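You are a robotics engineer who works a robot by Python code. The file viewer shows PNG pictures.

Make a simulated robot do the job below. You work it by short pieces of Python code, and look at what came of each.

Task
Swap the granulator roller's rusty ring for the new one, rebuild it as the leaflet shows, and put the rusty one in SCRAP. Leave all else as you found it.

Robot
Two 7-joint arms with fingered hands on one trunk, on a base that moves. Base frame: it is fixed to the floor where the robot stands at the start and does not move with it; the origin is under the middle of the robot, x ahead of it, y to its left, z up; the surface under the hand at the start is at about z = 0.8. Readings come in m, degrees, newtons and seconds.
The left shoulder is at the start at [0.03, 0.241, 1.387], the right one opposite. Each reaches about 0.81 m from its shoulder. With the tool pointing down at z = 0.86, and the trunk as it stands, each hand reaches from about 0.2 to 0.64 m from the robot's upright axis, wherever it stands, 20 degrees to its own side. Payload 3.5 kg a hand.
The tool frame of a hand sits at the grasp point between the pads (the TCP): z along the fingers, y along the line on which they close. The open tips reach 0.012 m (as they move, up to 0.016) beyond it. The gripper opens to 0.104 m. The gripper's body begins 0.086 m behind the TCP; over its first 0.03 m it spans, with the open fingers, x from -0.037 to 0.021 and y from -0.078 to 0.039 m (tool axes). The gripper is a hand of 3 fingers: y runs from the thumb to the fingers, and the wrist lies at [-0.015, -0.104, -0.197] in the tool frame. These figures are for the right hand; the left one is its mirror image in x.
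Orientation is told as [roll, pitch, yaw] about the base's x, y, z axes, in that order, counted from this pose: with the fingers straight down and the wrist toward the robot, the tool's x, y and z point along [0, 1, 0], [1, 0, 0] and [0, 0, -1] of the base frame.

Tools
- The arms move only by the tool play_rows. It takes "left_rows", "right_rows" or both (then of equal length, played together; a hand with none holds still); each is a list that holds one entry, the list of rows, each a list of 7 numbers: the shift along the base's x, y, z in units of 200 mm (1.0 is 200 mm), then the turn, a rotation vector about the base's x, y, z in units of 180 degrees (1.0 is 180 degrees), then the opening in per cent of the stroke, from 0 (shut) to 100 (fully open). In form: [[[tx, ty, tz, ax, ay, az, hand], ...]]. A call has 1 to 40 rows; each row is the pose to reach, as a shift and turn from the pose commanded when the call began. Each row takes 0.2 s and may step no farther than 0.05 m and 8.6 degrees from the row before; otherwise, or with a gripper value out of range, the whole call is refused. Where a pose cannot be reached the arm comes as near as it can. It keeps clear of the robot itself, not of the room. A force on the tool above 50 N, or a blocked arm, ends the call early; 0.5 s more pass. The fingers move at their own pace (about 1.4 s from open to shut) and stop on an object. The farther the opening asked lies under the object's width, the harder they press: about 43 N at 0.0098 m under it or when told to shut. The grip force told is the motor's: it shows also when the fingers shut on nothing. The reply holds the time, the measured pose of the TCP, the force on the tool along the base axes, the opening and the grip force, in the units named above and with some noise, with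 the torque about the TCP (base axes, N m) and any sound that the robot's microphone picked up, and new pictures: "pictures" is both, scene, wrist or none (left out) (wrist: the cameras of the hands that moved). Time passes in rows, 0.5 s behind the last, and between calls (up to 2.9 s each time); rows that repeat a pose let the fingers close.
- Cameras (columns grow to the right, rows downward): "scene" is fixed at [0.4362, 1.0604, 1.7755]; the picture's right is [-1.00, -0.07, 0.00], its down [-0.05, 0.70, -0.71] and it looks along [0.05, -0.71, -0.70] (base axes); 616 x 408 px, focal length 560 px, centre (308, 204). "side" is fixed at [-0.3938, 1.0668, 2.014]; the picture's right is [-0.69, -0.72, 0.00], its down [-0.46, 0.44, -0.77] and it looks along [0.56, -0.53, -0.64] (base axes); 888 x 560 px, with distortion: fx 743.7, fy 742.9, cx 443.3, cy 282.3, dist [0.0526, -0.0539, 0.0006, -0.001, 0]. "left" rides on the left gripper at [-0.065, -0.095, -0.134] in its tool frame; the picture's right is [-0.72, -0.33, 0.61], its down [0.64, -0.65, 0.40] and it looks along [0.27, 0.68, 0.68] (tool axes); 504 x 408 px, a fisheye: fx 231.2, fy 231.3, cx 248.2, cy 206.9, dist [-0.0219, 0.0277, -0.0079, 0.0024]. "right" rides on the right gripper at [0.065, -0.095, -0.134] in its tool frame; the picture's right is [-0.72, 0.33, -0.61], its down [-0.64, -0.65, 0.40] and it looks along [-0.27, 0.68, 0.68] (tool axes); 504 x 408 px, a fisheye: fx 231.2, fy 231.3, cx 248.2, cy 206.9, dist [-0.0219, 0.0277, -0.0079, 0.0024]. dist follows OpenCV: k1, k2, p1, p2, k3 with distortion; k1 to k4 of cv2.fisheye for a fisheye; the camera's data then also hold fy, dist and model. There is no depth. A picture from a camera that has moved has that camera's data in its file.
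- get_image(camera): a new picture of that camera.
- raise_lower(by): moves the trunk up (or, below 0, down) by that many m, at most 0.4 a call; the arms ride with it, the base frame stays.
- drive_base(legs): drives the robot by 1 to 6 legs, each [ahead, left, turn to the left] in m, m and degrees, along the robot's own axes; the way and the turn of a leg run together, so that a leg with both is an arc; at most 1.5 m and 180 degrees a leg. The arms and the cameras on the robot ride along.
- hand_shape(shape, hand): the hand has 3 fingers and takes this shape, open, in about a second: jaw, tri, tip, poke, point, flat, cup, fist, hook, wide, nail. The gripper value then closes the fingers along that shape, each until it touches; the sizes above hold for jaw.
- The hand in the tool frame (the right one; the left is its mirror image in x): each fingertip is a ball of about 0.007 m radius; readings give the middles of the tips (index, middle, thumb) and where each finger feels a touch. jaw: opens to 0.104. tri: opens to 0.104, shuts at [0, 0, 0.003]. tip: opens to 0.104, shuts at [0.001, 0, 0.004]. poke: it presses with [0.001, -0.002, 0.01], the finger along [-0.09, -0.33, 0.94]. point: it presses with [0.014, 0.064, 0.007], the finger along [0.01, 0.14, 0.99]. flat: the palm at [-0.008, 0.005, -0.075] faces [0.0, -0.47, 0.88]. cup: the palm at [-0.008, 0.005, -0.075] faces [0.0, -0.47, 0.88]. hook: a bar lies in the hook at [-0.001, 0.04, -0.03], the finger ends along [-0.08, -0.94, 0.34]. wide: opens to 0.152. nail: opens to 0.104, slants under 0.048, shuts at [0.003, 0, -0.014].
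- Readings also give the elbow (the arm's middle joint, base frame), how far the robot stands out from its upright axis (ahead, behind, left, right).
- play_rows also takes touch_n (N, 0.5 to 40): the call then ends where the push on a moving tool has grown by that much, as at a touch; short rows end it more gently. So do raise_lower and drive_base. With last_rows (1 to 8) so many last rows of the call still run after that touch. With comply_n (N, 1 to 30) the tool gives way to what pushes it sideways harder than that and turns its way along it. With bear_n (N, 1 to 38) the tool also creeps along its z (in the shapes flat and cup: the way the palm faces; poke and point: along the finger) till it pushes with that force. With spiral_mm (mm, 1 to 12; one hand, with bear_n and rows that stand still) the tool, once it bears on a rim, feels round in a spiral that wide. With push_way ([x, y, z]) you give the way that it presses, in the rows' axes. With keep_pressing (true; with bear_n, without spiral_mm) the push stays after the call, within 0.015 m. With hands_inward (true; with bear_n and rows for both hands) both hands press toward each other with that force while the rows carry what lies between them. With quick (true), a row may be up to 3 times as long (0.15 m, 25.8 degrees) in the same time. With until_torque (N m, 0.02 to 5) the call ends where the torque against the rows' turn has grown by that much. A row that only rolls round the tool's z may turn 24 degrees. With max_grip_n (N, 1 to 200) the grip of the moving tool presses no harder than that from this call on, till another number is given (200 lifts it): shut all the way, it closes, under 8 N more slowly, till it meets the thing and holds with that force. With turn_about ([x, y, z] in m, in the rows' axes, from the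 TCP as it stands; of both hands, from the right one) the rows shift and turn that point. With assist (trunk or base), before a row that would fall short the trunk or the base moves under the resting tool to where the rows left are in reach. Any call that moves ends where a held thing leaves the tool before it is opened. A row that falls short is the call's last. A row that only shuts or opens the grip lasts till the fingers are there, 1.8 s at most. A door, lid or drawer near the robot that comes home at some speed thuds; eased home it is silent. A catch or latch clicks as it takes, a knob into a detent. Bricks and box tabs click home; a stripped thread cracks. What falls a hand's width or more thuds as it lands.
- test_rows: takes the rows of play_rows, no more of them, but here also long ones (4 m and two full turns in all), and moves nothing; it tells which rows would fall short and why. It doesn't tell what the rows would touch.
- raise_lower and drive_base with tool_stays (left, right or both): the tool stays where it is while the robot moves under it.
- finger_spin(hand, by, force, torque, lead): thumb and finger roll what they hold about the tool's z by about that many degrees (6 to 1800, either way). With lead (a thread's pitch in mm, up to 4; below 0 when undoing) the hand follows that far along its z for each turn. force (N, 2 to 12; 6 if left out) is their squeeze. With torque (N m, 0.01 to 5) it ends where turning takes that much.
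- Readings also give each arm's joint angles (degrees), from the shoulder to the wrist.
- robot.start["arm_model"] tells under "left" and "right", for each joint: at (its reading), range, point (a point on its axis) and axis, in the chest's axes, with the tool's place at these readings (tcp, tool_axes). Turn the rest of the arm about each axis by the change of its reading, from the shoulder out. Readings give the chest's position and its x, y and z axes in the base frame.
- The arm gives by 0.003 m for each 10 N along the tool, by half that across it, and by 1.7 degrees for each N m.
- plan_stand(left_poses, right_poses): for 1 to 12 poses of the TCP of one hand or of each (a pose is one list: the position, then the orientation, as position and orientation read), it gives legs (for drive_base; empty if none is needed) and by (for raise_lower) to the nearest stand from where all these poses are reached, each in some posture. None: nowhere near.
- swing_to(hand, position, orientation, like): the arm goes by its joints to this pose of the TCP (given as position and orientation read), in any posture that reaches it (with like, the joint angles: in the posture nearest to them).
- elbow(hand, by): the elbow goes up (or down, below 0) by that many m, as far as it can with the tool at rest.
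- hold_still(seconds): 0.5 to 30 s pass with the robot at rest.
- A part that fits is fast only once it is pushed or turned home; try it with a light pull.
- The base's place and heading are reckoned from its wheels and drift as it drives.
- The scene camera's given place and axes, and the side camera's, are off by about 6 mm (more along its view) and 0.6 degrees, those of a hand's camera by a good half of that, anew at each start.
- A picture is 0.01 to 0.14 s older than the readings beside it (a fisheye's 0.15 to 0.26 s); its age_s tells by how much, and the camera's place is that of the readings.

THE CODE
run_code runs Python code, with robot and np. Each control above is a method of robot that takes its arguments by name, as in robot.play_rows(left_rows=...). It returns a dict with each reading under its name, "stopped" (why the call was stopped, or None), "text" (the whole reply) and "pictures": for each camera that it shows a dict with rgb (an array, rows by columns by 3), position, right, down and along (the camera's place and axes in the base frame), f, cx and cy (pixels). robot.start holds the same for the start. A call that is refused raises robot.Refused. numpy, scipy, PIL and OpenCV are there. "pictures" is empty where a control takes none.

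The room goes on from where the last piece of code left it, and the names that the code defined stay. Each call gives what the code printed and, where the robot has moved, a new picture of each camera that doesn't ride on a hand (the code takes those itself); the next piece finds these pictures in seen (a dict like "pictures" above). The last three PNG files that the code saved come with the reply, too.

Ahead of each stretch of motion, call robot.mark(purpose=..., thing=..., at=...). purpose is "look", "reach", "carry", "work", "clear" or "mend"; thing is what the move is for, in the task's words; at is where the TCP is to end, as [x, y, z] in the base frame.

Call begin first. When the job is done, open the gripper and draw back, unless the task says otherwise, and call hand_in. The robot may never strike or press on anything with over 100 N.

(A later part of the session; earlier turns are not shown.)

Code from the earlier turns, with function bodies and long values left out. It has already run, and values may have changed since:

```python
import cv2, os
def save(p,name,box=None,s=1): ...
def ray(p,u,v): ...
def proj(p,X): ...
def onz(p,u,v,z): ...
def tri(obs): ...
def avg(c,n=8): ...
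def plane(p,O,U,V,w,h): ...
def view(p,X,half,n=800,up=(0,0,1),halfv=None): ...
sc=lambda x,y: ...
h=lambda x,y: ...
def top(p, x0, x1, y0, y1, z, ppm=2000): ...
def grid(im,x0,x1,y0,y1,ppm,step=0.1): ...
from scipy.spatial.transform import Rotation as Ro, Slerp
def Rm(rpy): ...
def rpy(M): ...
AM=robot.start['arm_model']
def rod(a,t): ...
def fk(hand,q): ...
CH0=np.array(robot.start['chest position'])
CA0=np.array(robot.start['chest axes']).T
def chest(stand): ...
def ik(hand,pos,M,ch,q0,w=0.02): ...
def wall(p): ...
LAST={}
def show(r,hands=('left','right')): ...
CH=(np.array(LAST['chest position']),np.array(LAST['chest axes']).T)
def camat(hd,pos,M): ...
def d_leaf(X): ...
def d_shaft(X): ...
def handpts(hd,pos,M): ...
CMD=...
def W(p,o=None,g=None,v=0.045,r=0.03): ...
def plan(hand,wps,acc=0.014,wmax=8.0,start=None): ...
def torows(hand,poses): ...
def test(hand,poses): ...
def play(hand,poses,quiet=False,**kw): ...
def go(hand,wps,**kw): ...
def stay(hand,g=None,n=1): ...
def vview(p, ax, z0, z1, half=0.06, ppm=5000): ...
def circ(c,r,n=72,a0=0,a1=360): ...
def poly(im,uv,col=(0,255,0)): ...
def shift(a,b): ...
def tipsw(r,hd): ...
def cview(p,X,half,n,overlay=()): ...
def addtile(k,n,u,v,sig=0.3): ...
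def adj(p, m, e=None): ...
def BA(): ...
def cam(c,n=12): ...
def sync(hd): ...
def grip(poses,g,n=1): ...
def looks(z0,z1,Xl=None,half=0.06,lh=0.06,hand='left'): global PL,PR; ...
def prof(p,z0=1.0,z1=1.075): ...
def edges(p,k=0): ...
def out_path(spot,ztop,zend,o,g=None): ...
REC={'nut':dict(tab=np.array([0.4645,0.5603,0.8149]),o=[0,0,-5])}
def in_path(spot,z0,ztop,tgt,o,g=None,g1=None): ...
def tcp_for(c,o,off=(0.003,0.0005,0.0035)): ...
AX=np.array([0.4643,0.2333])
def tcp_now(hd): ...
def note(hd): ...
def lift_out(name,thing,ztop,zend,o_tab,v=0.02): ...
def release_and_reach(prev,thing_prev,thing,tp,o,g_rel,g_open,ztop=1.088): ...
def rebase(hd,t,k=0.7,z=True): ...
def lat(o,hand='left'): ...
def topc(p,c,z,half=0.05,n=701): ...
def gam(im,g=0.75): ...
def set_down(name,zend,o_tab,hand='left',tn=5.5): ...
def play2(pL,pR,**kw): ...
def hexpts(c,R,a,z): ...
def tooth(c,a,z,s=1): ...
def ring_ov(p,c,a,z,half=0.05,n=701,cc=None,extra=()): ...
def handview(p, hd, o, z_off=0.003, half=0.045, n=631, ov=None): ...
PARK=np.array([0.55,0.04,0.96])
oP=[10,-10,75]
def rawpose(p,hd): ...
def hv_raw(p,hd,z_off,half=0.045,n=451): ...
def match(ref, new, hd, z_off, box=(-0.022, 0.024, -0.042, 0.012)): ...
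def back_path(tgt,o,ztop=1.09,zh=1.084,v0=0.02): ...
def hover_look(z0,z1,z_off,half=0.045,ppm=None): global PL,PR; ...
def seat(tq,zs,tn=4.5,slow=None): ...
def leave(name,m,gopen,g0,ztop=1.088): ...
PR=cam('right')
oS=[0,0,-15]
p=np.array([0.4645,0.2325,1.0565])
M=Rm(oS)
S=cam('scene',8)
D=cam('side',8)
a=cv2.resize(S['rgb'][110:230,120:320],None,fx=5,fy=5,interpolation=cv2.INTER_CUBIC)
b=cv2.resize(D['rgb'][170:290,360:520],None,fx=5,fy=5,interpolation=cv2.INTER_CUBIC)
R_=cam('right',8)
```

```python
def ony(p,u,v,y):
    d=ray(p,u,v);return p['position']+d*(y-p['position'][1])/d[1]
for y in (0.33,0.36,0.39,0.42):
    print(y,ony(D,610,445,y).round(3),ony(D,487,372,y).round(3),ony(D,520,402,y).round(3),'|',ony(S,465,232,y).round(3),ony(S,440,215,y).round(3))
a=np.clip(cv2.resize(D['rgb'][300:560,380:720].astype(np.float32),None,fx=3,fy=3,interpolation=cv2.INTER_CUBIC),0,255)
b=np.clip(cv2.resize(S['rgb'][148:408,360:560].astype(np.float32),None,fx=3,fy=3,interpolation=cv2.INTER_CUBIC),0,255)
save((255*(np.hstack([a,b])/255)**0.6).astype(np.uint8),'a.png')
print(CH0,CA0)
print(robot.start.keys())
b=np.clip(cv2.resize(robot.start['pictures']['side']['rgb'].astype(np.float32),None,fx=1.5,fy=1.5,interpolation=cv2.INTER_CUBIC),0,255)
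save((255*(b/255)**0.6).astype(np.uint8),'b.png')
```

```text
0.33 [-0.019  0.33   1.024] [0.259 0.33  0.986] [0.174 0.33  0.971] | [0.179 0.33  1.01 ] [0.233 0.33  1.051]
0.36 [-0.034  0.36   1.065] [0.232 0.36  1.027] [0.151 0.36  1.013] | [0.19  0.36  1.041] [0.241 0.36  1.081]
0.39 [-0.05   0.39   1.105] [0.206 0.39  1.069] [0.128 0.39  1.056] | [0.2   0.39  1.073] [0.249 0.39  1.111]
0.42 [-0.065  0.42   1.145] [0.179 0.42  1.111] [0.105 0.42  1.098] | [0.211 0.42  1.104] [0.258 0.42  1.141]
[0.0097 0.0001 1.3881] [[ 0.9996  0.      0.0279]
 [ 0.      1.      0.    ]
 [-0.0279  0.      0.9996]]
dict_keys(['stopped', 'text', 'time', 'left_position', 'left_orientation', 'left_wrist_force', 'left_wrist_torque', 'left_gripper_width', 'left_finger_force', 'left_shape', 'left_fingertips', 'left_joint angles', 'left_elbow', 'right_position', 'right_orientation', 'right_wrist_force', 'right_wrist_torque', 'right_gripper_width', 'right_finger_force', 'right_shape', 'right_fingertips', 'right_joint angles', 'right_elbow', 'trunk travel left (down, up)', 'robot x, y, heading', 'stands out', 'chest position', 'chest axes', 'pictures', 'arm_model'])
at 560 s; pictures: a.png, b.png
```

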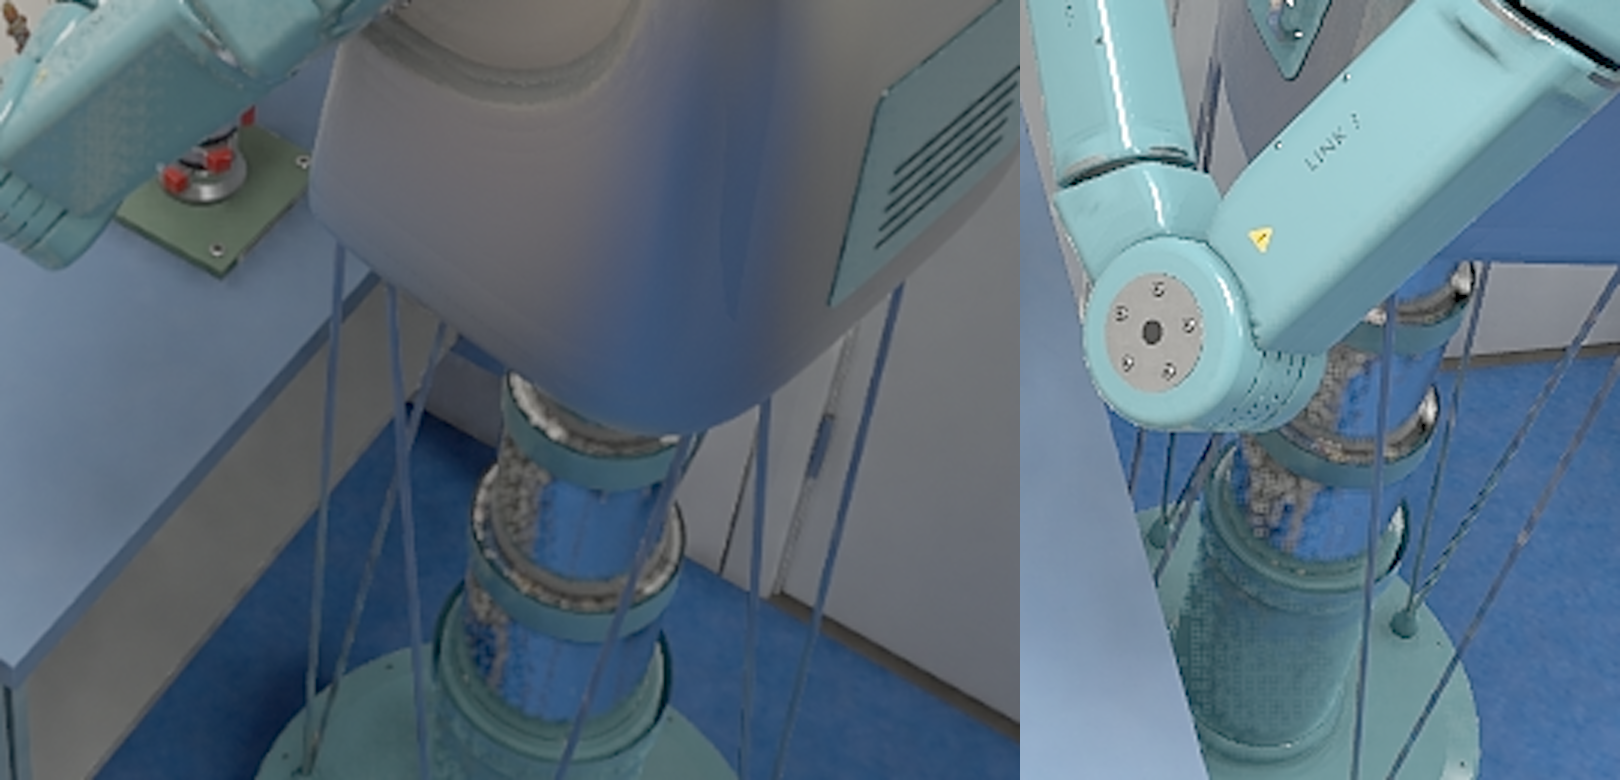

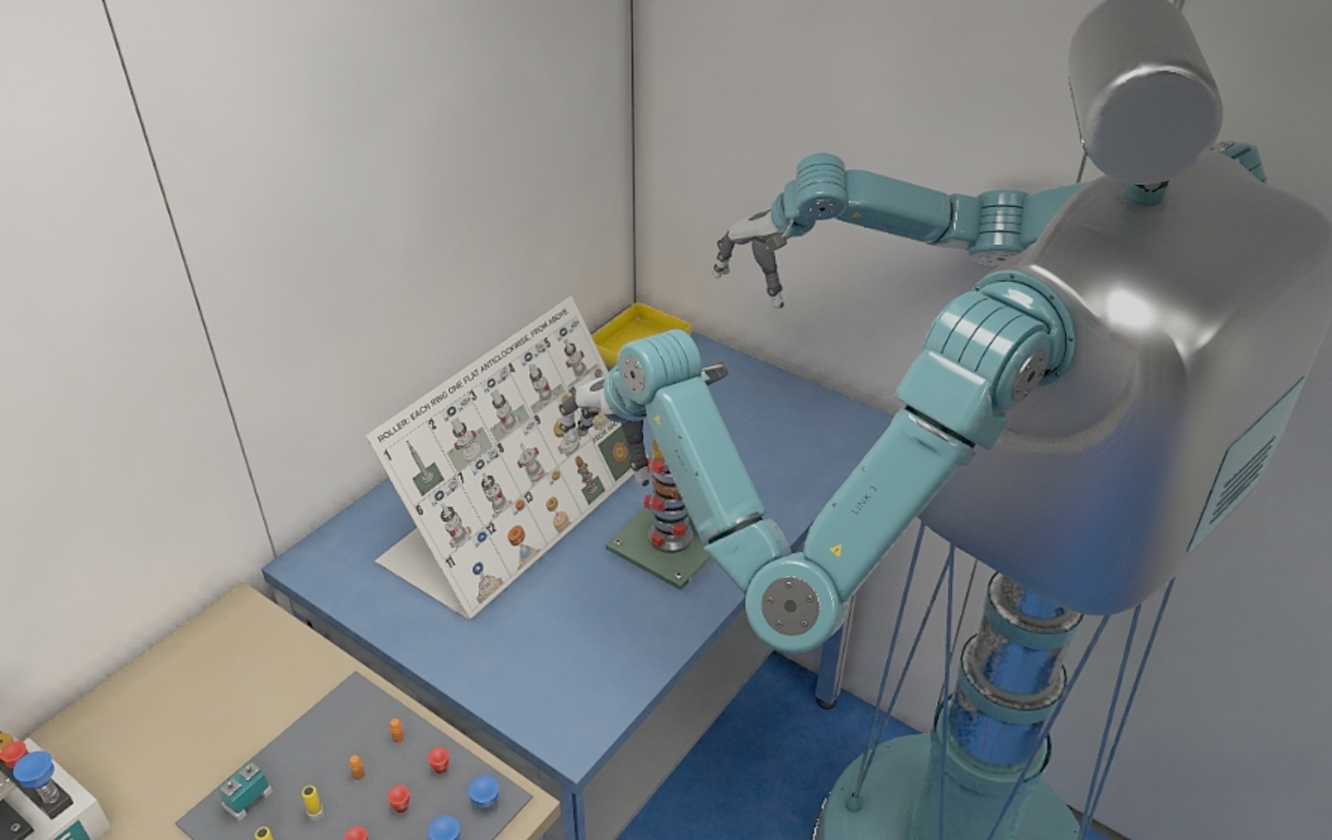

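```python
print(AM['right']['range'])
qR=np.array(LAST['right_joint angles']);BIN=np.array([0.8655,-0.0695])
def chain(st,poses,q0,hand='right'):
    ch=chest(st);q=q0.copy();out=[]
    for p,M in poses:
        q,e,a,mg,el=ik(hand,p,M,ch,q);out.append((e,a,mg,el,q.copy()))
    return out
def interp(ks,n=4):
    o=[]
    for (p0,o0),(p1,o1) in zip(ks[:-1],ks[1:]):
        sl=Slerp([0,1],Ro.from_matrix([Rm(o0),Rm(o1)]))
        for s in np.arange(1,n+1)/n: o.append((np.array(p0)*(1-s)+np.array(p1)*s,sl(s).as_matrix()))
    return o
res=[]
for hd in (15,25,35):
  for dz in (-0.10,-0.16):
    for dx,dy in ((0,0),(0.02,-0.06)):
      for ob in ([0,0,0],[0,-12,0],[0,-12,-15]):
        st=(0.1023+dx,0.2198+dy,hd,dz)
        ks=[(PARK,oP),([0.535,0.06,0.86],[0,0,8]),([0.535,0.06,0.8135],[0,0,8]),([0.6,0.0,0.89],[0,0,8]),([*BIN,0.89],ob),([*BIN,0.82],ob)]
        o=chain(st,interp(ks,3),qR)
        print(hd,dz,dx,dy,ob,'err %.1f mm %.1f deg margin %.0f wall %.3f'%(max(x[0] for x in o)*1e3,max(x[1] for x in o),min(x[2] for x in o),min(wall(x[3]) for x in o)),o[-1][4].round(0))
```

```text
[[-66.0, 170.0], [-23.0, 147.0], [-147.0, 147.0], [2.0, 144.0], [-164.0, 164.0], [-115.0, 115.0], [-172.0, 172.0]]
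15 -0.1 0 0 [0, 0, 0] err 37.6 mm 6.1 deg margin 9 wall 0.074 [ 59.  24. -49.  11.  57. -23.  -0.]
15 -0.1 0 0 [0, -12, 0] err 24.8 mm 2.7 deg margin 9 wall 0.074 [ 55.  23. -38.  11.  54. -13.  -7.]
15 -0.1 0 0 [0, -12, -15] err 22.8 mm 2.3 deg margin 9 wall 0.074 [ 57.  22. -56.  11.  19. -17.  55.]
15 -0.1 0.02 -0.06 [0, 0, 0] err 20.6 mm 3.5 deg margin 9 wall 0.019 [ 60.  19. -53.  11.  52. -25.   9.]
15 -0.1 0.02 -0.06 [0, -12, 0] err 5.6 mm 0.6 deg margin 9 wall 0.019 [ 56.  19. -50.  11.  44. -13.  15.]
15 -0.1 0.02 -0.06 [0, -12, -15] err 6.2 mm 0.7 deg margin 9 wall 0.019 [ 57.  16. -54.  11.   9. -22.  62.]
15 -0.16 0 0 [0, 0, 0] err 18.4 mm 3.7 deg margin 9 wall 0.053 [ 65.  25. -50.  11.  59. -31.  -3.]
15 -0.16 0 0 [0, -12, 0] err 1.6 mm 0.2 deg margin 10 wall 0.053 [ 61.  25. -38.  12.  55. -21.  -9.]
15 -0.16 0 0 [0, -12, -15] err 0.0 mm 0.0 deg margin 14 wall 0.053 [ 60.  24. -46.  18.  22. -28.  41.]
15 -0.16 0.02 -0.06 [0, 0, 0] err 2.7 mm 0.6 deg margin 10 wall 0.005 [ 65.  20. -44.  12.  47. -35.   5.]
15 -0.16 0.02 -0.06 [0, -12, 0] err 0.0 mm 0.0 deg margin 11 wall 0.005 [ 51.  31. -45.  42.  28. -32.  32.]
15 -0.16 0.02 -0.06 [0, -12, -15] err 0.0 mm 0.0 deg margin 11 wall 0.005 [ 52.  27. -47.  42.  11. -43.  57.]
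25 -0.1 0 0 [0, 0, 0] err 14.4 mm 2.6 deg margin 9 wall 0.069 [ 54.  34. -33.  11.  57. -27.  -9.]
25 -0.1 0 0 [0, -12, 0] err 0.1 mm 0.0 deg margin 15 wall 0.069 [ 46.  33. -16.  17.  51. -18. -16.]
25 -0.1 0 0 [0, -12, -15] err 0.0 mm 0.0 deg margin 16 wall 0.069 [ 44.  34. -31.  26.  12. -25.  48.]
25 -0.1 0.02 -0.06 [0, 0, 0] err 0.0 mm 0.0 deg margin 13 wall 0.004 [ 49.  33. -36.  25.  44. -33.  12.]
25 -0.1 0.02 -0.06 [0, -12, 0] err 0.0 mm 0.0 deg margin 13 wall 0.004 [ 36.  38. -33.  45.  22. -26.  38.]
25 -0.1 0.02 -0.06 [0, -12, -15] err 0.0 mm 0.0 deg margin 13 wall 0.004 [ 36.  33. -27.  45.   1. -38.  59.]
25 -0.16 0 0 [0, 0, 0] err 0.0 mm 0.0 deg margin 7 wall 0.062 [ 54.  39. -30.  25.  49. -40.  -0.]
25 -0.16 0 0 [0, -12, 0] err 0.0 mm 0.0 deg margin 7 wall 0.062 [ 38.  47. -30.  47.  39. -30.  22.]
25 -0.16 0 0 [0, -12, -15] err 0.0 mm 0.0 deg margin 7 wall 0.062 [ 38.  43. -30.  50.  16. -41.  50.]
25 -0.16 0.02 -0.06 [0, 0, 0] err 0.0 mm 0.0 deg margin 4 wall 0.016 [ 48.  45. -44.  48.  44. -45.  27.]
25 -0.16 0.02 -0.06 [0, -12, 0] err 0.0 mm 0.0 deg margin 4 wall 0.016 [ 35.  46. -34.  61.  25. -37.  42.]
25 -0.16 0.02 -0.06 [0, -12, -15] err 0.0 mm 0.0 deg margin 4 wall 0.016 [ 36.  41. -32.  61.   9. -50.  60.]
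35 -0.1 0 0 [0, 0, 0] err 0.0 mm 0.0 deg margin 11 wall 0.157 [ 37.  45.  -9.  25.  48. -34.  -6.]
35 -0.1 0 0 [0, -12, 0] err 0.0 mm 0.0 deg margin 11 wall 0.186 [ 19.  46.  -4.  44.  39. -24.  11.]
35 -0.1 0 0 [0, -12, -15] err 0.0 mm 0.0 deg margin 11 wall 0.186 [ 20.  42.  -1.  48.   8. -33.  45.]
35 -0.1 0.02 -0.06 [0, 0, 0] err 0.0 mm 0.0 deg margin 7 wall 0.040 [ 30.  52. -33.  49.  45. -36.  31.]
35 -0.1 0.02 -0.06 [0, -12, 0] err 0.0 mm 0.0 deg margin 7 wall 0.040 [ 15.  49. -18.  59.  19. -29.  47.]
35 -0.1 0.02 -0.06 [0, -12, -15] err 0.0 mm 0.0 deg margin 7 wall 0.040 [ 16.  38.  -4.  61.  -0. -43.  55.]
35 -0.16 0 0 [0, 0, 0] err 0.0 mm 0.0 deg margin 1 wall 0.121 [ 30.  59. -26.  48.  56. -41.  16.]
35 -0.16 0 0 [0, -12, 0] err 0.0 mm 0.0 deg margin 1 wall 0.156 [ 13.  58. -12.  61.  38. -30.  31.]
35 -0.16 0 0 [0, -12, -15] err 0.0 mm 0.0 deg margin 1 wall 0.142 [ 15.  54. -11.  64.  17. -43.  55.]
35 -0.16 0.02 -0.06 [0, 0, 0] err 6.0 mm 1.2 deg margin 0 wall 0.027 [ 32.  63. -41.  63.  48. -42.  40.]
35 -0.16 0.02 -0.06 [0, -12, 0] err 6.0 mm 1.2 deg margin 0 wall 0.027 [ 14.  61. -24.  73.  24. -36.  56.]
35 -0.16 0.02 -0.06 [0, -12, -15] err 6.0 mm 1.2 deg margin 0 wall 0.027 [ 17.  55. -22.  74.  12. -52.  69.]
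at 560 s; pictures: none, as the robot has not moved
```

```python
CMD['left']=[np.array([0.4650,0.2326,1.0578]),Rm(oS),15]
LP=np.array([0.42,0.44,1.13])
robot.mark(purpose='clear',thing='brass nut',at=list(LP))
ps=stay('left',56,2)
ps+=plan('left',[W([0.4648,0.2326,1.072],v=0.012,r=0),W([0.4648,0.2326,1.11],v=0.03,r=0.025),W(LP,[0,0,-5],70)],start=[CMD['left'][0],CMD['left'][1],56])
test('left',ps)
r=play('left',ps)
PR=cam('right');PL=cam('left')
a=vview(PR,AX,0.80,1.08,ppm=3200,half=0.07)[0]
b=vview(cam('scene'),AX,0.80,1.08,ppm=3200,half=0.07)[0]
c=vview(PL,AX,0.80,1.08,ppm=3200,half=0.07)[0]
save(np.hstack([a,b,c]),'a.png');print([(float(a),round(float(b),1)) for a,b in edges(PR)])
```

```text
12 rows: left hand would fall short: row 9, 10, 11, 12 (row 9: joint 4 at its end (1 is at the shoulder); short by 0.042 m and 2.0 degrees; the last pose is in reach with the trunk moved by 0.1 m; with assist the robot looks for a place from which the rows are in reach)
left fingertips at the last pose, as now bent (base frame): [[0.441, 0.439, 1.125], [0.417, 0.45, 1.188], [0.397, 0.443, 1.126]]
t 562.9 stopped: None
left pos [0.4422, 0.3455, 1.1198] ori [0.3, -0.2, -9.7] F [-0.1, 0.0, 0.5] T [-0.02, -0.03, -0.01] w 0.0678 gf 0.1
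   q [29.2, 32.1, -45.8, 144.0, 18.9, -108.1, 51.8] elbow [0.2726, 0.5998, 1.1644] tips [[0.0, 0.0408, 0.0031], [0.009, -0.0043, -0.0468], [-0.0005, -0.0422, 0.0026]]
  | left hand out of reach, approached as far as the arm can: row 9 (row 9: joint 4 at its end (1 is at the shoulder); short by 0.042 m and 2.0 degrees)
  | left joints allow a turn about the tool's z of: [260.0, -10.0]
  | chest position: [0.1124, 0.2171, 1.3924]
[(1.0736, 2.8), (1.072, 4.3), (1.0708, 1.6), (1.0687, 1.1), (1.0675, 1.4), (1.0658, 4.8), (1.064, 10.0), (1.0622, 9.6), (1.0602, 7.9), (1.0584, 4.8), (1.0569, 10.3), (1.055, 1.1), (1.0467, 5.6), (1.0398, 5.1), (1.0379, 1.0), (1.0256, 0.8), (1.0188, 5.4), (1.0168, 1.5), (1.0125, 1.0), (1.0096, 6.3)]
at 563 s; pictures: scene, side, a.png
```

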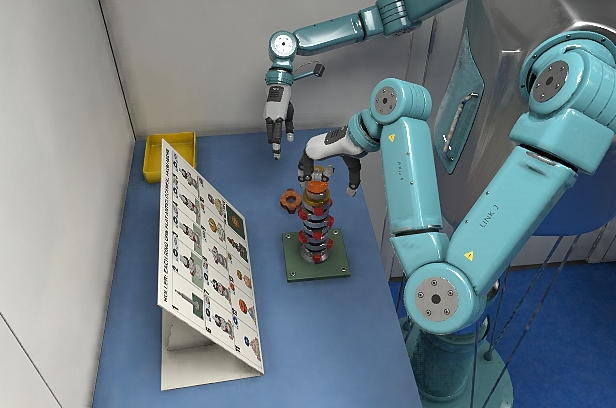

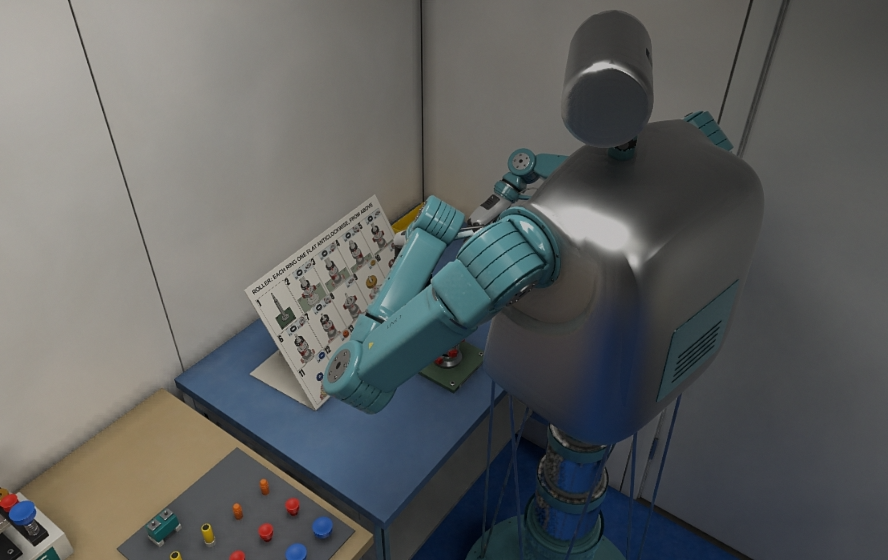

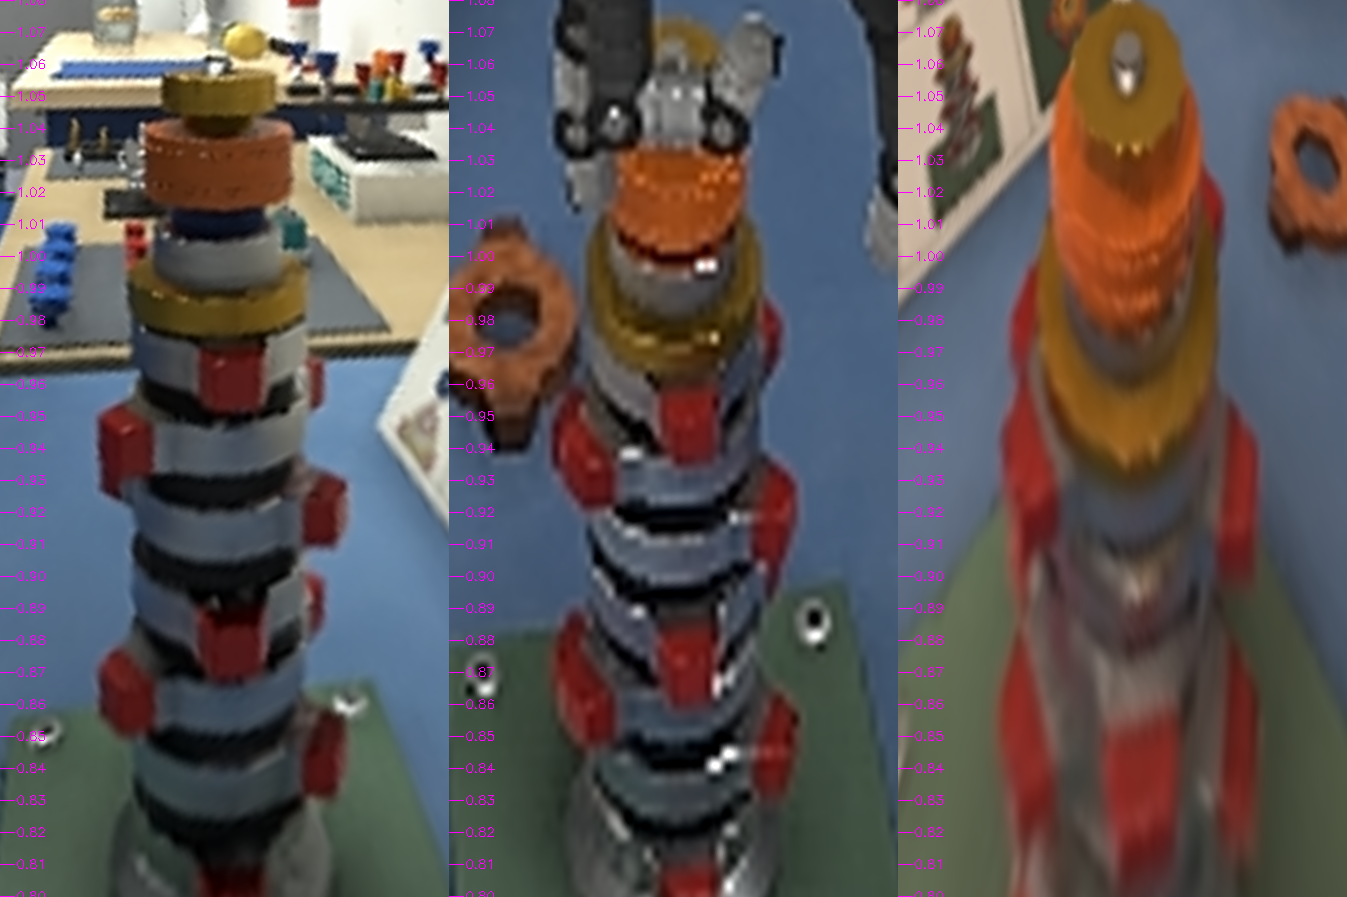

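```python
CMD['left']=[np.array(LAST['left_position']),Rm(LAST['left_orientation']),70]
Xr=None
for nm,p in (('right',PR),('left',PL),('scene',cam('scene'))):
    im,to=topc(p,(0.535,0.061),0.8135,half=0.05,n=501);im=gam(im);im=np.ascontiguousarray(im)
    cv2.circle(im,(250,250),135,(0,255,0),1);cv2.drawMarker(im,(250,250),(0,255,0))
    Xr=im if Xr is None else np.hstack([Xr,im])
save(Xr,'a.png')
qR=np.array(LAST['right_joint angles']);st0=(0.1023,0.2198,0.1,0.003)
for og in ([0,0,8],[10,0,8],[25,0,8]):
    ps=plan('right',[W([0.535,0.058,0.86],og,72,r=0.03),W([0.535,0.059,0.835],v=0.01)]);test('right',ps)
    o=chain(st0,[(p,M) for p,M,g in ps],qR);print(og,[round(wall(x[3]),3) for x in o],min(x[2] for x in o),o[-1][4].round(0))
print(wall(np.array(LAST['right_elbow'])))
```

```text
15 rows: every row is in reach
right fingertips at the last pose, as now bent (base frame): [[0.578, 0.065, 0.833], [0.533, 0.05, 0.884], [0.492, 0.054, 0.834]]
[0, 0, 8] [np.float64(0.149), np.float64(0.148), np.float64(0.147), np.float64(0.146), np.float64(0.143), np.float64(0.14), np.float64(0.144), np.float64(0.151), np.float64(0.16), np.float64(0.171), np.float64(0.18), np.float64(0.186), np.float64(0.19), np.float64(0.194), np.float64(0.196)] 49.07309349246157 [ 19.  28. -54.  84.   3. -47.  50.]
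14 rows: every row is in reach
right fingertips at the last pose, as now bent (base frame): [[0.578, 0.066, 0.833], [0.534, 0.042, 0.881], [0.492, 0.054, 0.834]]
[10, 0, 8] [np.float64(0.149), np.float64(0.149), np.float64(0.15), np.float64(0.15), np.float64(0.149), np.float64(0.147), np.float64(0.146), np.float64(0.152), np.float64(0.16), np.float64(0.167), np.float64(0.172), np.float64(0.176), np.float64(0.181), np.float64(0.183)] 49.032904837872394 [ 18.  30. -51.  82.  15. -37.  46.]
14 rows: every row is in reach
right fingertips at the last pose, as now bent (base frame): [[0.578, 0.067, 0.833], [0.535, 0.031, 0.875], [0.491, 0.055, 0.834]]
[25, 0, 8] [np.float64(0.15), np.float64(0.151), np.float64(0.154), np.float64(0.159), np.float64(0.163), np.float64(0.166), np.float64(0.165), np.float64(0.161), np.float64(0.158), np.float64(0.16), np.float64(0.161), np.float64(0.164), np.float64(0.169), np.float64(0.172)] 48.778783438570514 [ 19.  33. -50.  75.  48. -23.  25.]
0.1474250764
at 563 s; pictures: scene, side, a.png
```

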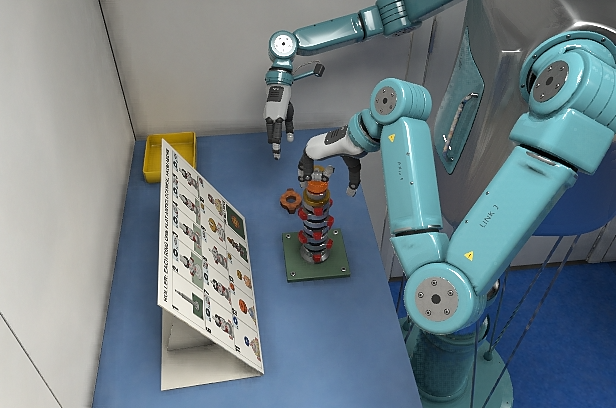

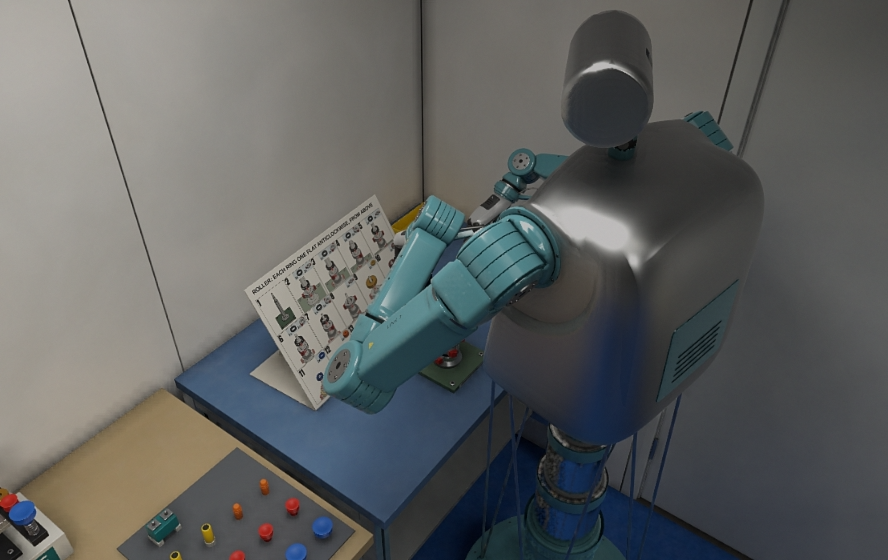

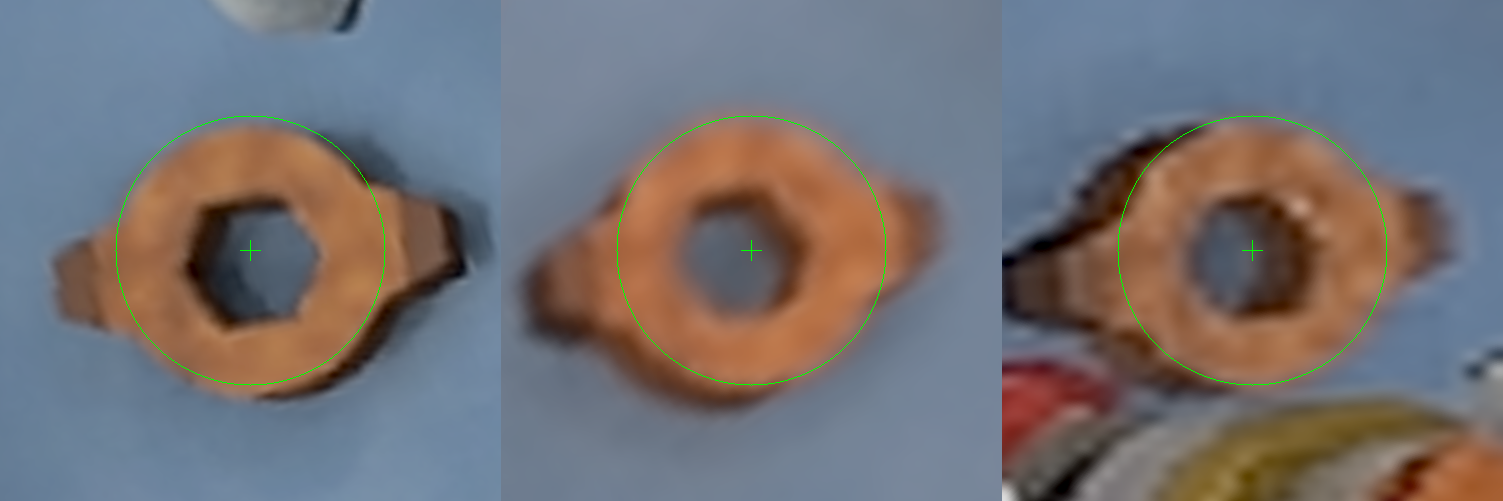

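```python
og=[0,0,8];pg=np.array([0.5335,0.0605,0.8145])
robot.mark(purpose='reach',thing='rusty ring',at=list(pg))
ps=plan('right',[W([0.5335,0.0605,0.86],og,72,r=0.025),W([*pg[:2],0.825],v=0.015,r=0),W(pg,v=0.005)])
r=play('right',ps+[ps[-1]]);t=note('right');print(wall(np.array(r['right_elbow'])))
PR=cam('right');save(handview(PR,'right',None,-0.001,half=0.05,n=701),'a.png');save(PR['rgb'],'b.png')
```

```text
t 566.5 stopped: None
right pos [0.5327, 0.0614, 0.8162] ori [0.5, 0.1, 7.8] F [0.1, 0.1, -1.2] T [-0.02, -0.02, -0.02] w 0.0747 gf 0.0
   q [10.4, 17.0, -36.0, 78.6, 0.3, -43.5, 32.8] elbow [0.2007, -0.0951, 1.1033] tips [[0.0006, 0.044, 0.0045], [-0.0093, -0.0041, -0.0471], [-0.0014, -0.0453, 0.003]]
  | right joints allow a turn about the tool's z of: [40.0, -40.0]
  | chest position: [0.1121, 0.2176, 1.3925]
   cam-tcp [0.5334 0.0613 0.8166] [0.46 0.18 7.71] minus cmd (mm) [-0.1  0.8  2.1] [ 0.46  0.18 -0.29]
0.24606697919999995
at 567 s; pictures: scene, side, a.png, b.png
```

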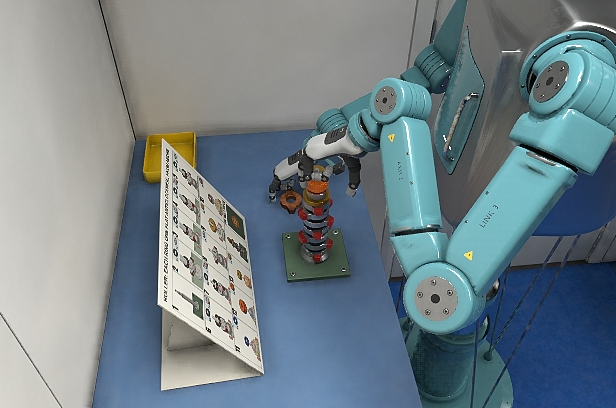

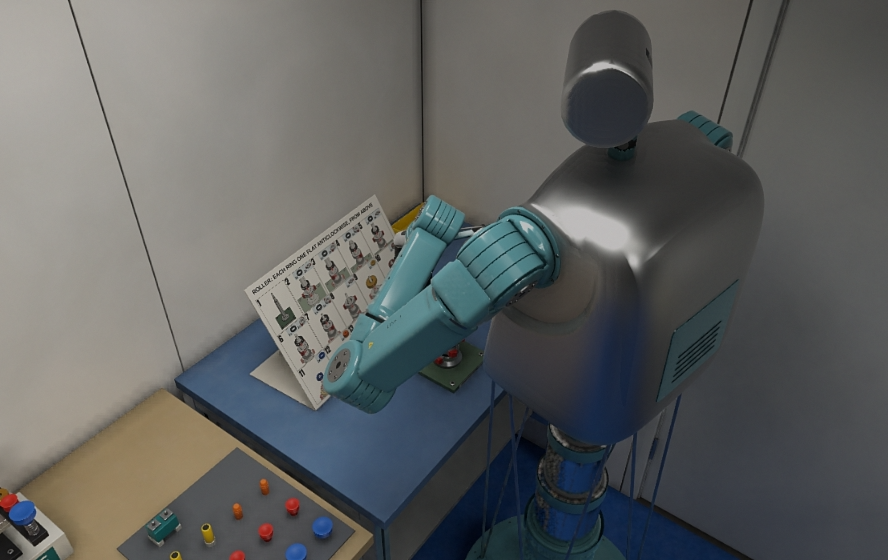

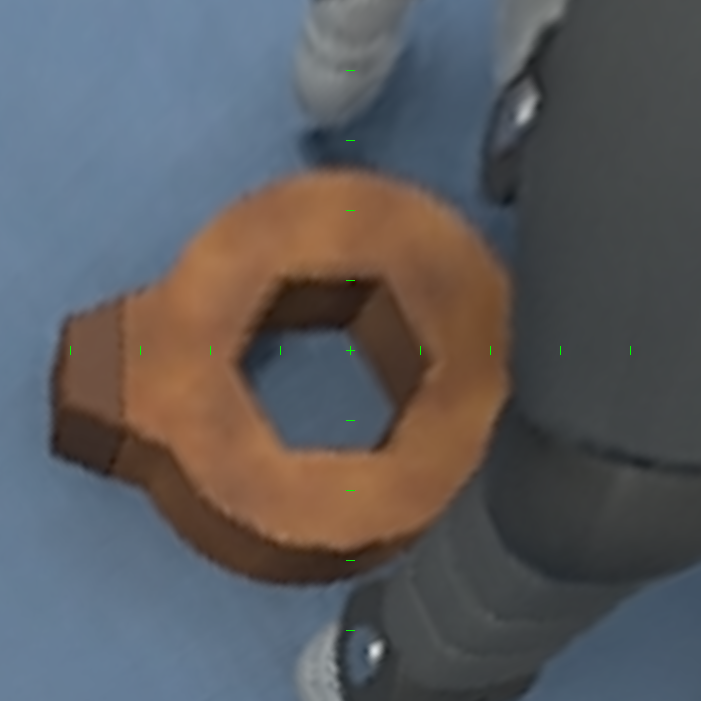

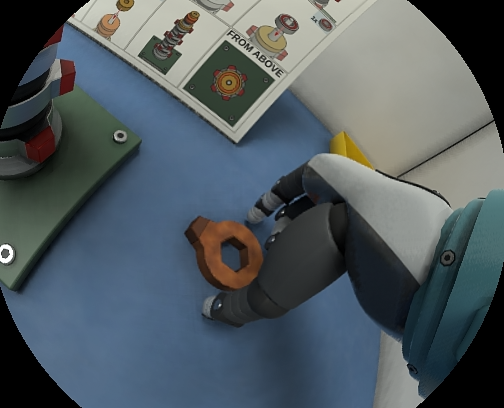

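```python
p=CMD['right'][0]+[-0.0003,0.0012,-0.0034];M=CMD['right'][1]
robot.mark(purpose='reach',thing='rusty ring',at=list(p))
r=play('right',[(0.5*(p+CMD['right'][0]),M,70),(p,M,68),(p,M,34),(p,M,34)],max_grip_n=17);t=note('right')
PR=cam('right');REC['rusty']['pick_pic']=PR;save(handview(PR,'right',None,0.0,half=0.05,n=701),'a.png')
```

```text
t 568.6 stopped: None
right pos [0.535, 0.0634, 0.8131] ori [0.5, 0.1, 7.8] F [-0.7, 0.2, 1.8] T [-0.04, 0.01, -0.02] w 0.0462 gf 17.4
   q [10.5, 16.6, -36.0, 77.7, 0.1, -42.9, 32.9] elbow [0.1992, -0.0901, 1.1023] tips [[0.0002, 0.0303, 0.0039], [-0.0088, -0.0044, -0.0548], [0.0002, -0.0329, 0.0031]]
  | left_mean force: [-0.01, 0.17, 0.12]
  | right_mean force: [0.13, -0.16, 1.09]
  | right_touch: [[0.0001, 0.0258, 0.0042], -, [-0.0002, -0.0282, 0.0035]]
  | right joints allow a turn about the tool's z of: [40.0, -40.0]
  | chest position: [0.1121, 0.2177, 1.3925]
   cam-tcp [0.533  0.0632 0.8131] [0.43 0.18 7.69] minus cmd (mm) [-0.2  1.5  2. ] [ 0.43  0.18 -0.31]
at 569 s; pictures: scene, side, a.png
```

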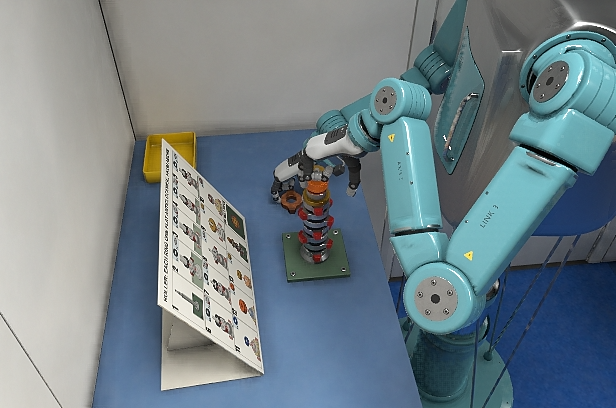

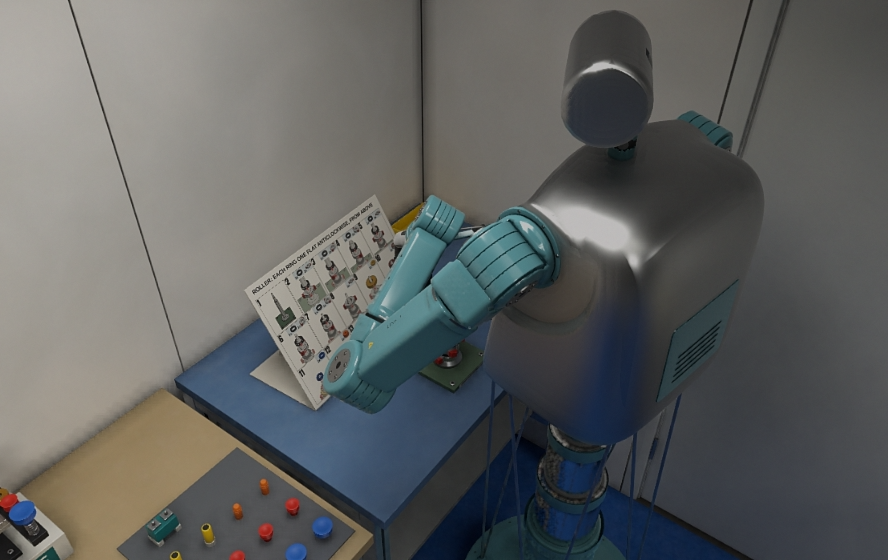

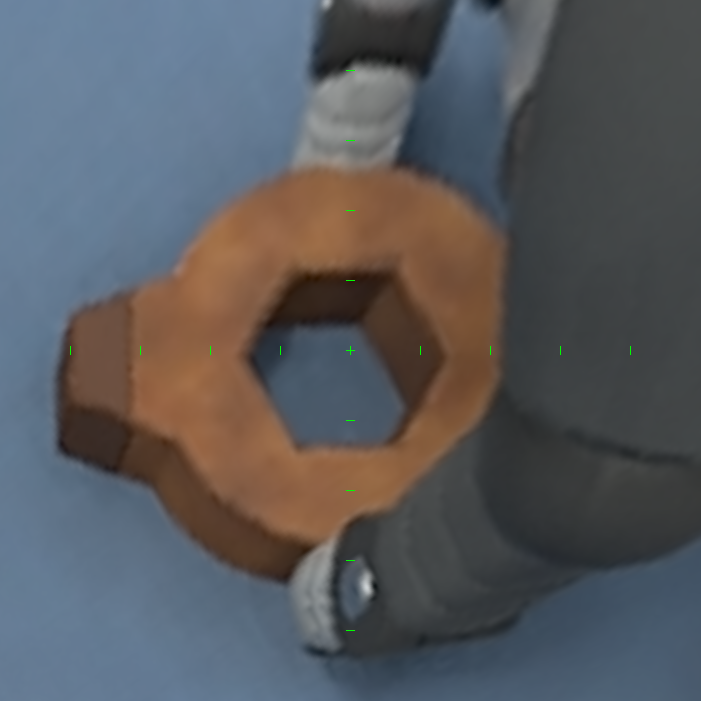

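```python
qR=np.array(LAST['right_joint angles'])
def full(hd,dz,ob,P1,o1,zo=1.0):
    o=chain(st0,interp([(CMD['right'][0],og),([0.54,0.055,0.87],og),(P1,o1)],4),qR);out=list(o)
    for h in np.linspace(0,hd,5)[1:]:
        o=chain((0.1023,0.2198,h,0.003),[(np.array(P1),Rm(o1))],o[-1][4]);out+=o
    o=chain((0.1023,0.2198,hd,0.003),interp([(P1,o1),([*BIN,zo],ob)],4),o[-1][4]);out+=o
    o=chain((0.1023,0.2198,hd,dz),interp([([*BIN,zo+dz],ob),([*BIN,0.818],ob)],3),o[-1][4]);out+=o
    print(hd,dz,ob,'err %.1f mm %.1f deg margin %.0f wall %.3f'%(max(x[0] for x in out)*1e3,max(x[1] for x in out),min(x[2] for x in out),min(wall(x[3]) for x in out)),out[-1][4].round(0))
for hd in (25,28,32):
    for dz in (-0.13,-0.15):
        for ob in ([0,-5,-25],[0,-10,-25],[0,-10,-32]):
            full(hd,dz,ob,[0.72,-0.06,1.0],[0,-6,-8],zo=0.865-dz)
```

```text
25 -0.13 [0, -5, -25] err 0.0 mm 0.0 deg margin 24 wall 0.088 [ 51.  35. -36.  26.  18. -40.  51.]
25 -0.13 [0, -10, -25] err 0.0 mm 0.0 deg margin 33 wall 0.088 [ 44.  34. -26.  35.   4. -41.  57.]
25 -0.13 [0, -10, -32] err 0.0 mm 0.0 deg margin 28 wall 0.088 [ 47.  31. -23.  30.  -4. -44.  64.]
25 -0.15 [0, -5, -25] err 0.0 mm 0.0 deg margin 34 wall 0.088 [ 49.  39. -37.  36.  20. -46.  53.]
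25 -0.15 [0, -10, -25] err 0.0 mm 0.0 deg margin 41 wall 0.088 [ 42.  38. -27.  43.   7. -46.  57.]
25 -0.15 [0, -10, -32] err 0.0 mm 0.0 deg margin 37 wall 0.088 [ 44.  33. -22.  39.  -2. -50.  62.]
28 -0.13 [0, -5, -25] err 0.0 mm 0.0 deg margin 34 wall 0.085 [ 44.  41. -32.  36.  18. -44.  54.]
28 -0.13 [0, -10, -25] err 0.0 mm 0.0 deg margin 41 wall 0.085 [ 36.  37. -16.  43.   2. -44.  55.]
28 -0.13 [0, -10, -32] err 0.0 mm 0.0 deg margin 37 wall 0.085 [ 39.  33. -10.  39.  -8. -48.  60.]
28 -0.15 [0, -5, -25] err 0.0 mm 0.0 deg margin 41 wall 0.085 [ 43.  45. -36.  43.  22. -48.  57.]
28 -0.15 [0, -10, -25] err 0.0 mm 0.0 deg margin 44 wall 0.085 [ 36.  41. -23.  49.   8. -48.  58.]
28 -0.15 [0, -10, -32] err 0.0 mm 0.0 deg margin 44 wall 0.085 [ 38.  36. -14.  46.  -2. -53.  61.]
32 -0.13 [0, -5, -25] err 0.0 mm 0.0 deg margin 41 wall 0.090 [ 36.  48. -30.  45.  21. -46.  59.]
32 -0.13 [0, -10, -25] err 0.0 mm 0.0 deg margin 41 wall 0.090 [ 29.  43. -15.  50.   6. -46.  59.]
32 -0.13 [0, -10, -32] err 0.0 mm 0.0 deg margin 41 wall 0.090 [ 31.  40. -12.  47.  -1. -51.  64.]
32 -0.15 [0, -5, -25] err 0.0 mm 0.0 deg margin 41 wall 0.090 [ 36.  52. -34.  50.  25. -49.  61.]
32 -0.15 [0, -10, -25] err 0.0 mm 0.0 deg margin 41 wall 0.090 [ 29.  48. -22.  55.  12. -49.  63.]
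32 -0.15 [0, -10, -32] err 0.0 mm 0.0 deg margin 41 wall 0.090 [ 32.  46. -22.  53.   7. -55.  69.]
at 569 s; pictures: none, as the robot has not moved
```

```python
P1=np.array([0.73,-0.04,0.985]);o1=[0,-7,-8]
robot.mark(purpose='carry',thing='rusty ring',at=[*BIN,0.82])
ps=plan('right',[W(CMD['right'][0]+[0,0,0.05],v=0.015,r=0.03),W([0.62,0.0,0.93],v=0.035,r=0.05),W(P1,o1,v=0.035)])
rt=robot.test_rows(right_rows=[torows('right',ps)]);print(len(ps),rt['text'])
if 'every row is in reach' in rt['text']:
    r=play('right',ps);t=note('right');print('elbow to wall',wall(np.array(r['right_elbow'])))
    PR=cam('right');save(PR['rgb'],'b.png')
    im=gam(top(PR,0.76,0.98,-0.19,0.05,0.84,ppm=3000));im2=gam(top(PR,0.76,0.98,-0.19,0.05,0.804,ppm=3000));save(np.hstack([im,im2]),'a.png')
```

```text
13 every row is in reach
right fingertips at the last pose, as now bent (base frame): [[0.76, -0.044, 0.986], [0.718, -0.047, 1.041], [0.698, -0.035, 0.98]]
t 571.8 stopped: None
right pos [0.7301, -0.0404, 0.9863] ori [-0.1, -6.8, -8.2] F [-0.1, 0.1, -2.6] T [0.0, 0.01, 0.01] w 0.0457 gf 17.3
   q [39.0, 17.4, -27.6, 65.5, 9.1, -55.0, 30.3] elbow [0.3289, -0.0983, 1.1755] tips [[-0.0011, 0.03, 0.0038], [-0.0095, -0.0026, -0.0575], [0.0002, -0.0329, 0.0031]]
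  | right_touch: [[-0.0001, 0.0255, 0.0046], -, [0.0003, -0.0276, 0.0026]]
  | right joints allow a turn about the tool's z of: [60.0, -60.0]
  | chest position: [0.1124, 0.2174, 1.3919]
   cam-tcp [ 0.7289 -0.04    0.9867] [-0.02 -6.73 -8.47] minus cmd (mm) [-1.1 -0.   1.7] [-0.02  0.27 -0.47]
elbow to wall 0.21972019439999996
at 572 s; pictures: scene, side, b.png, a.png
```

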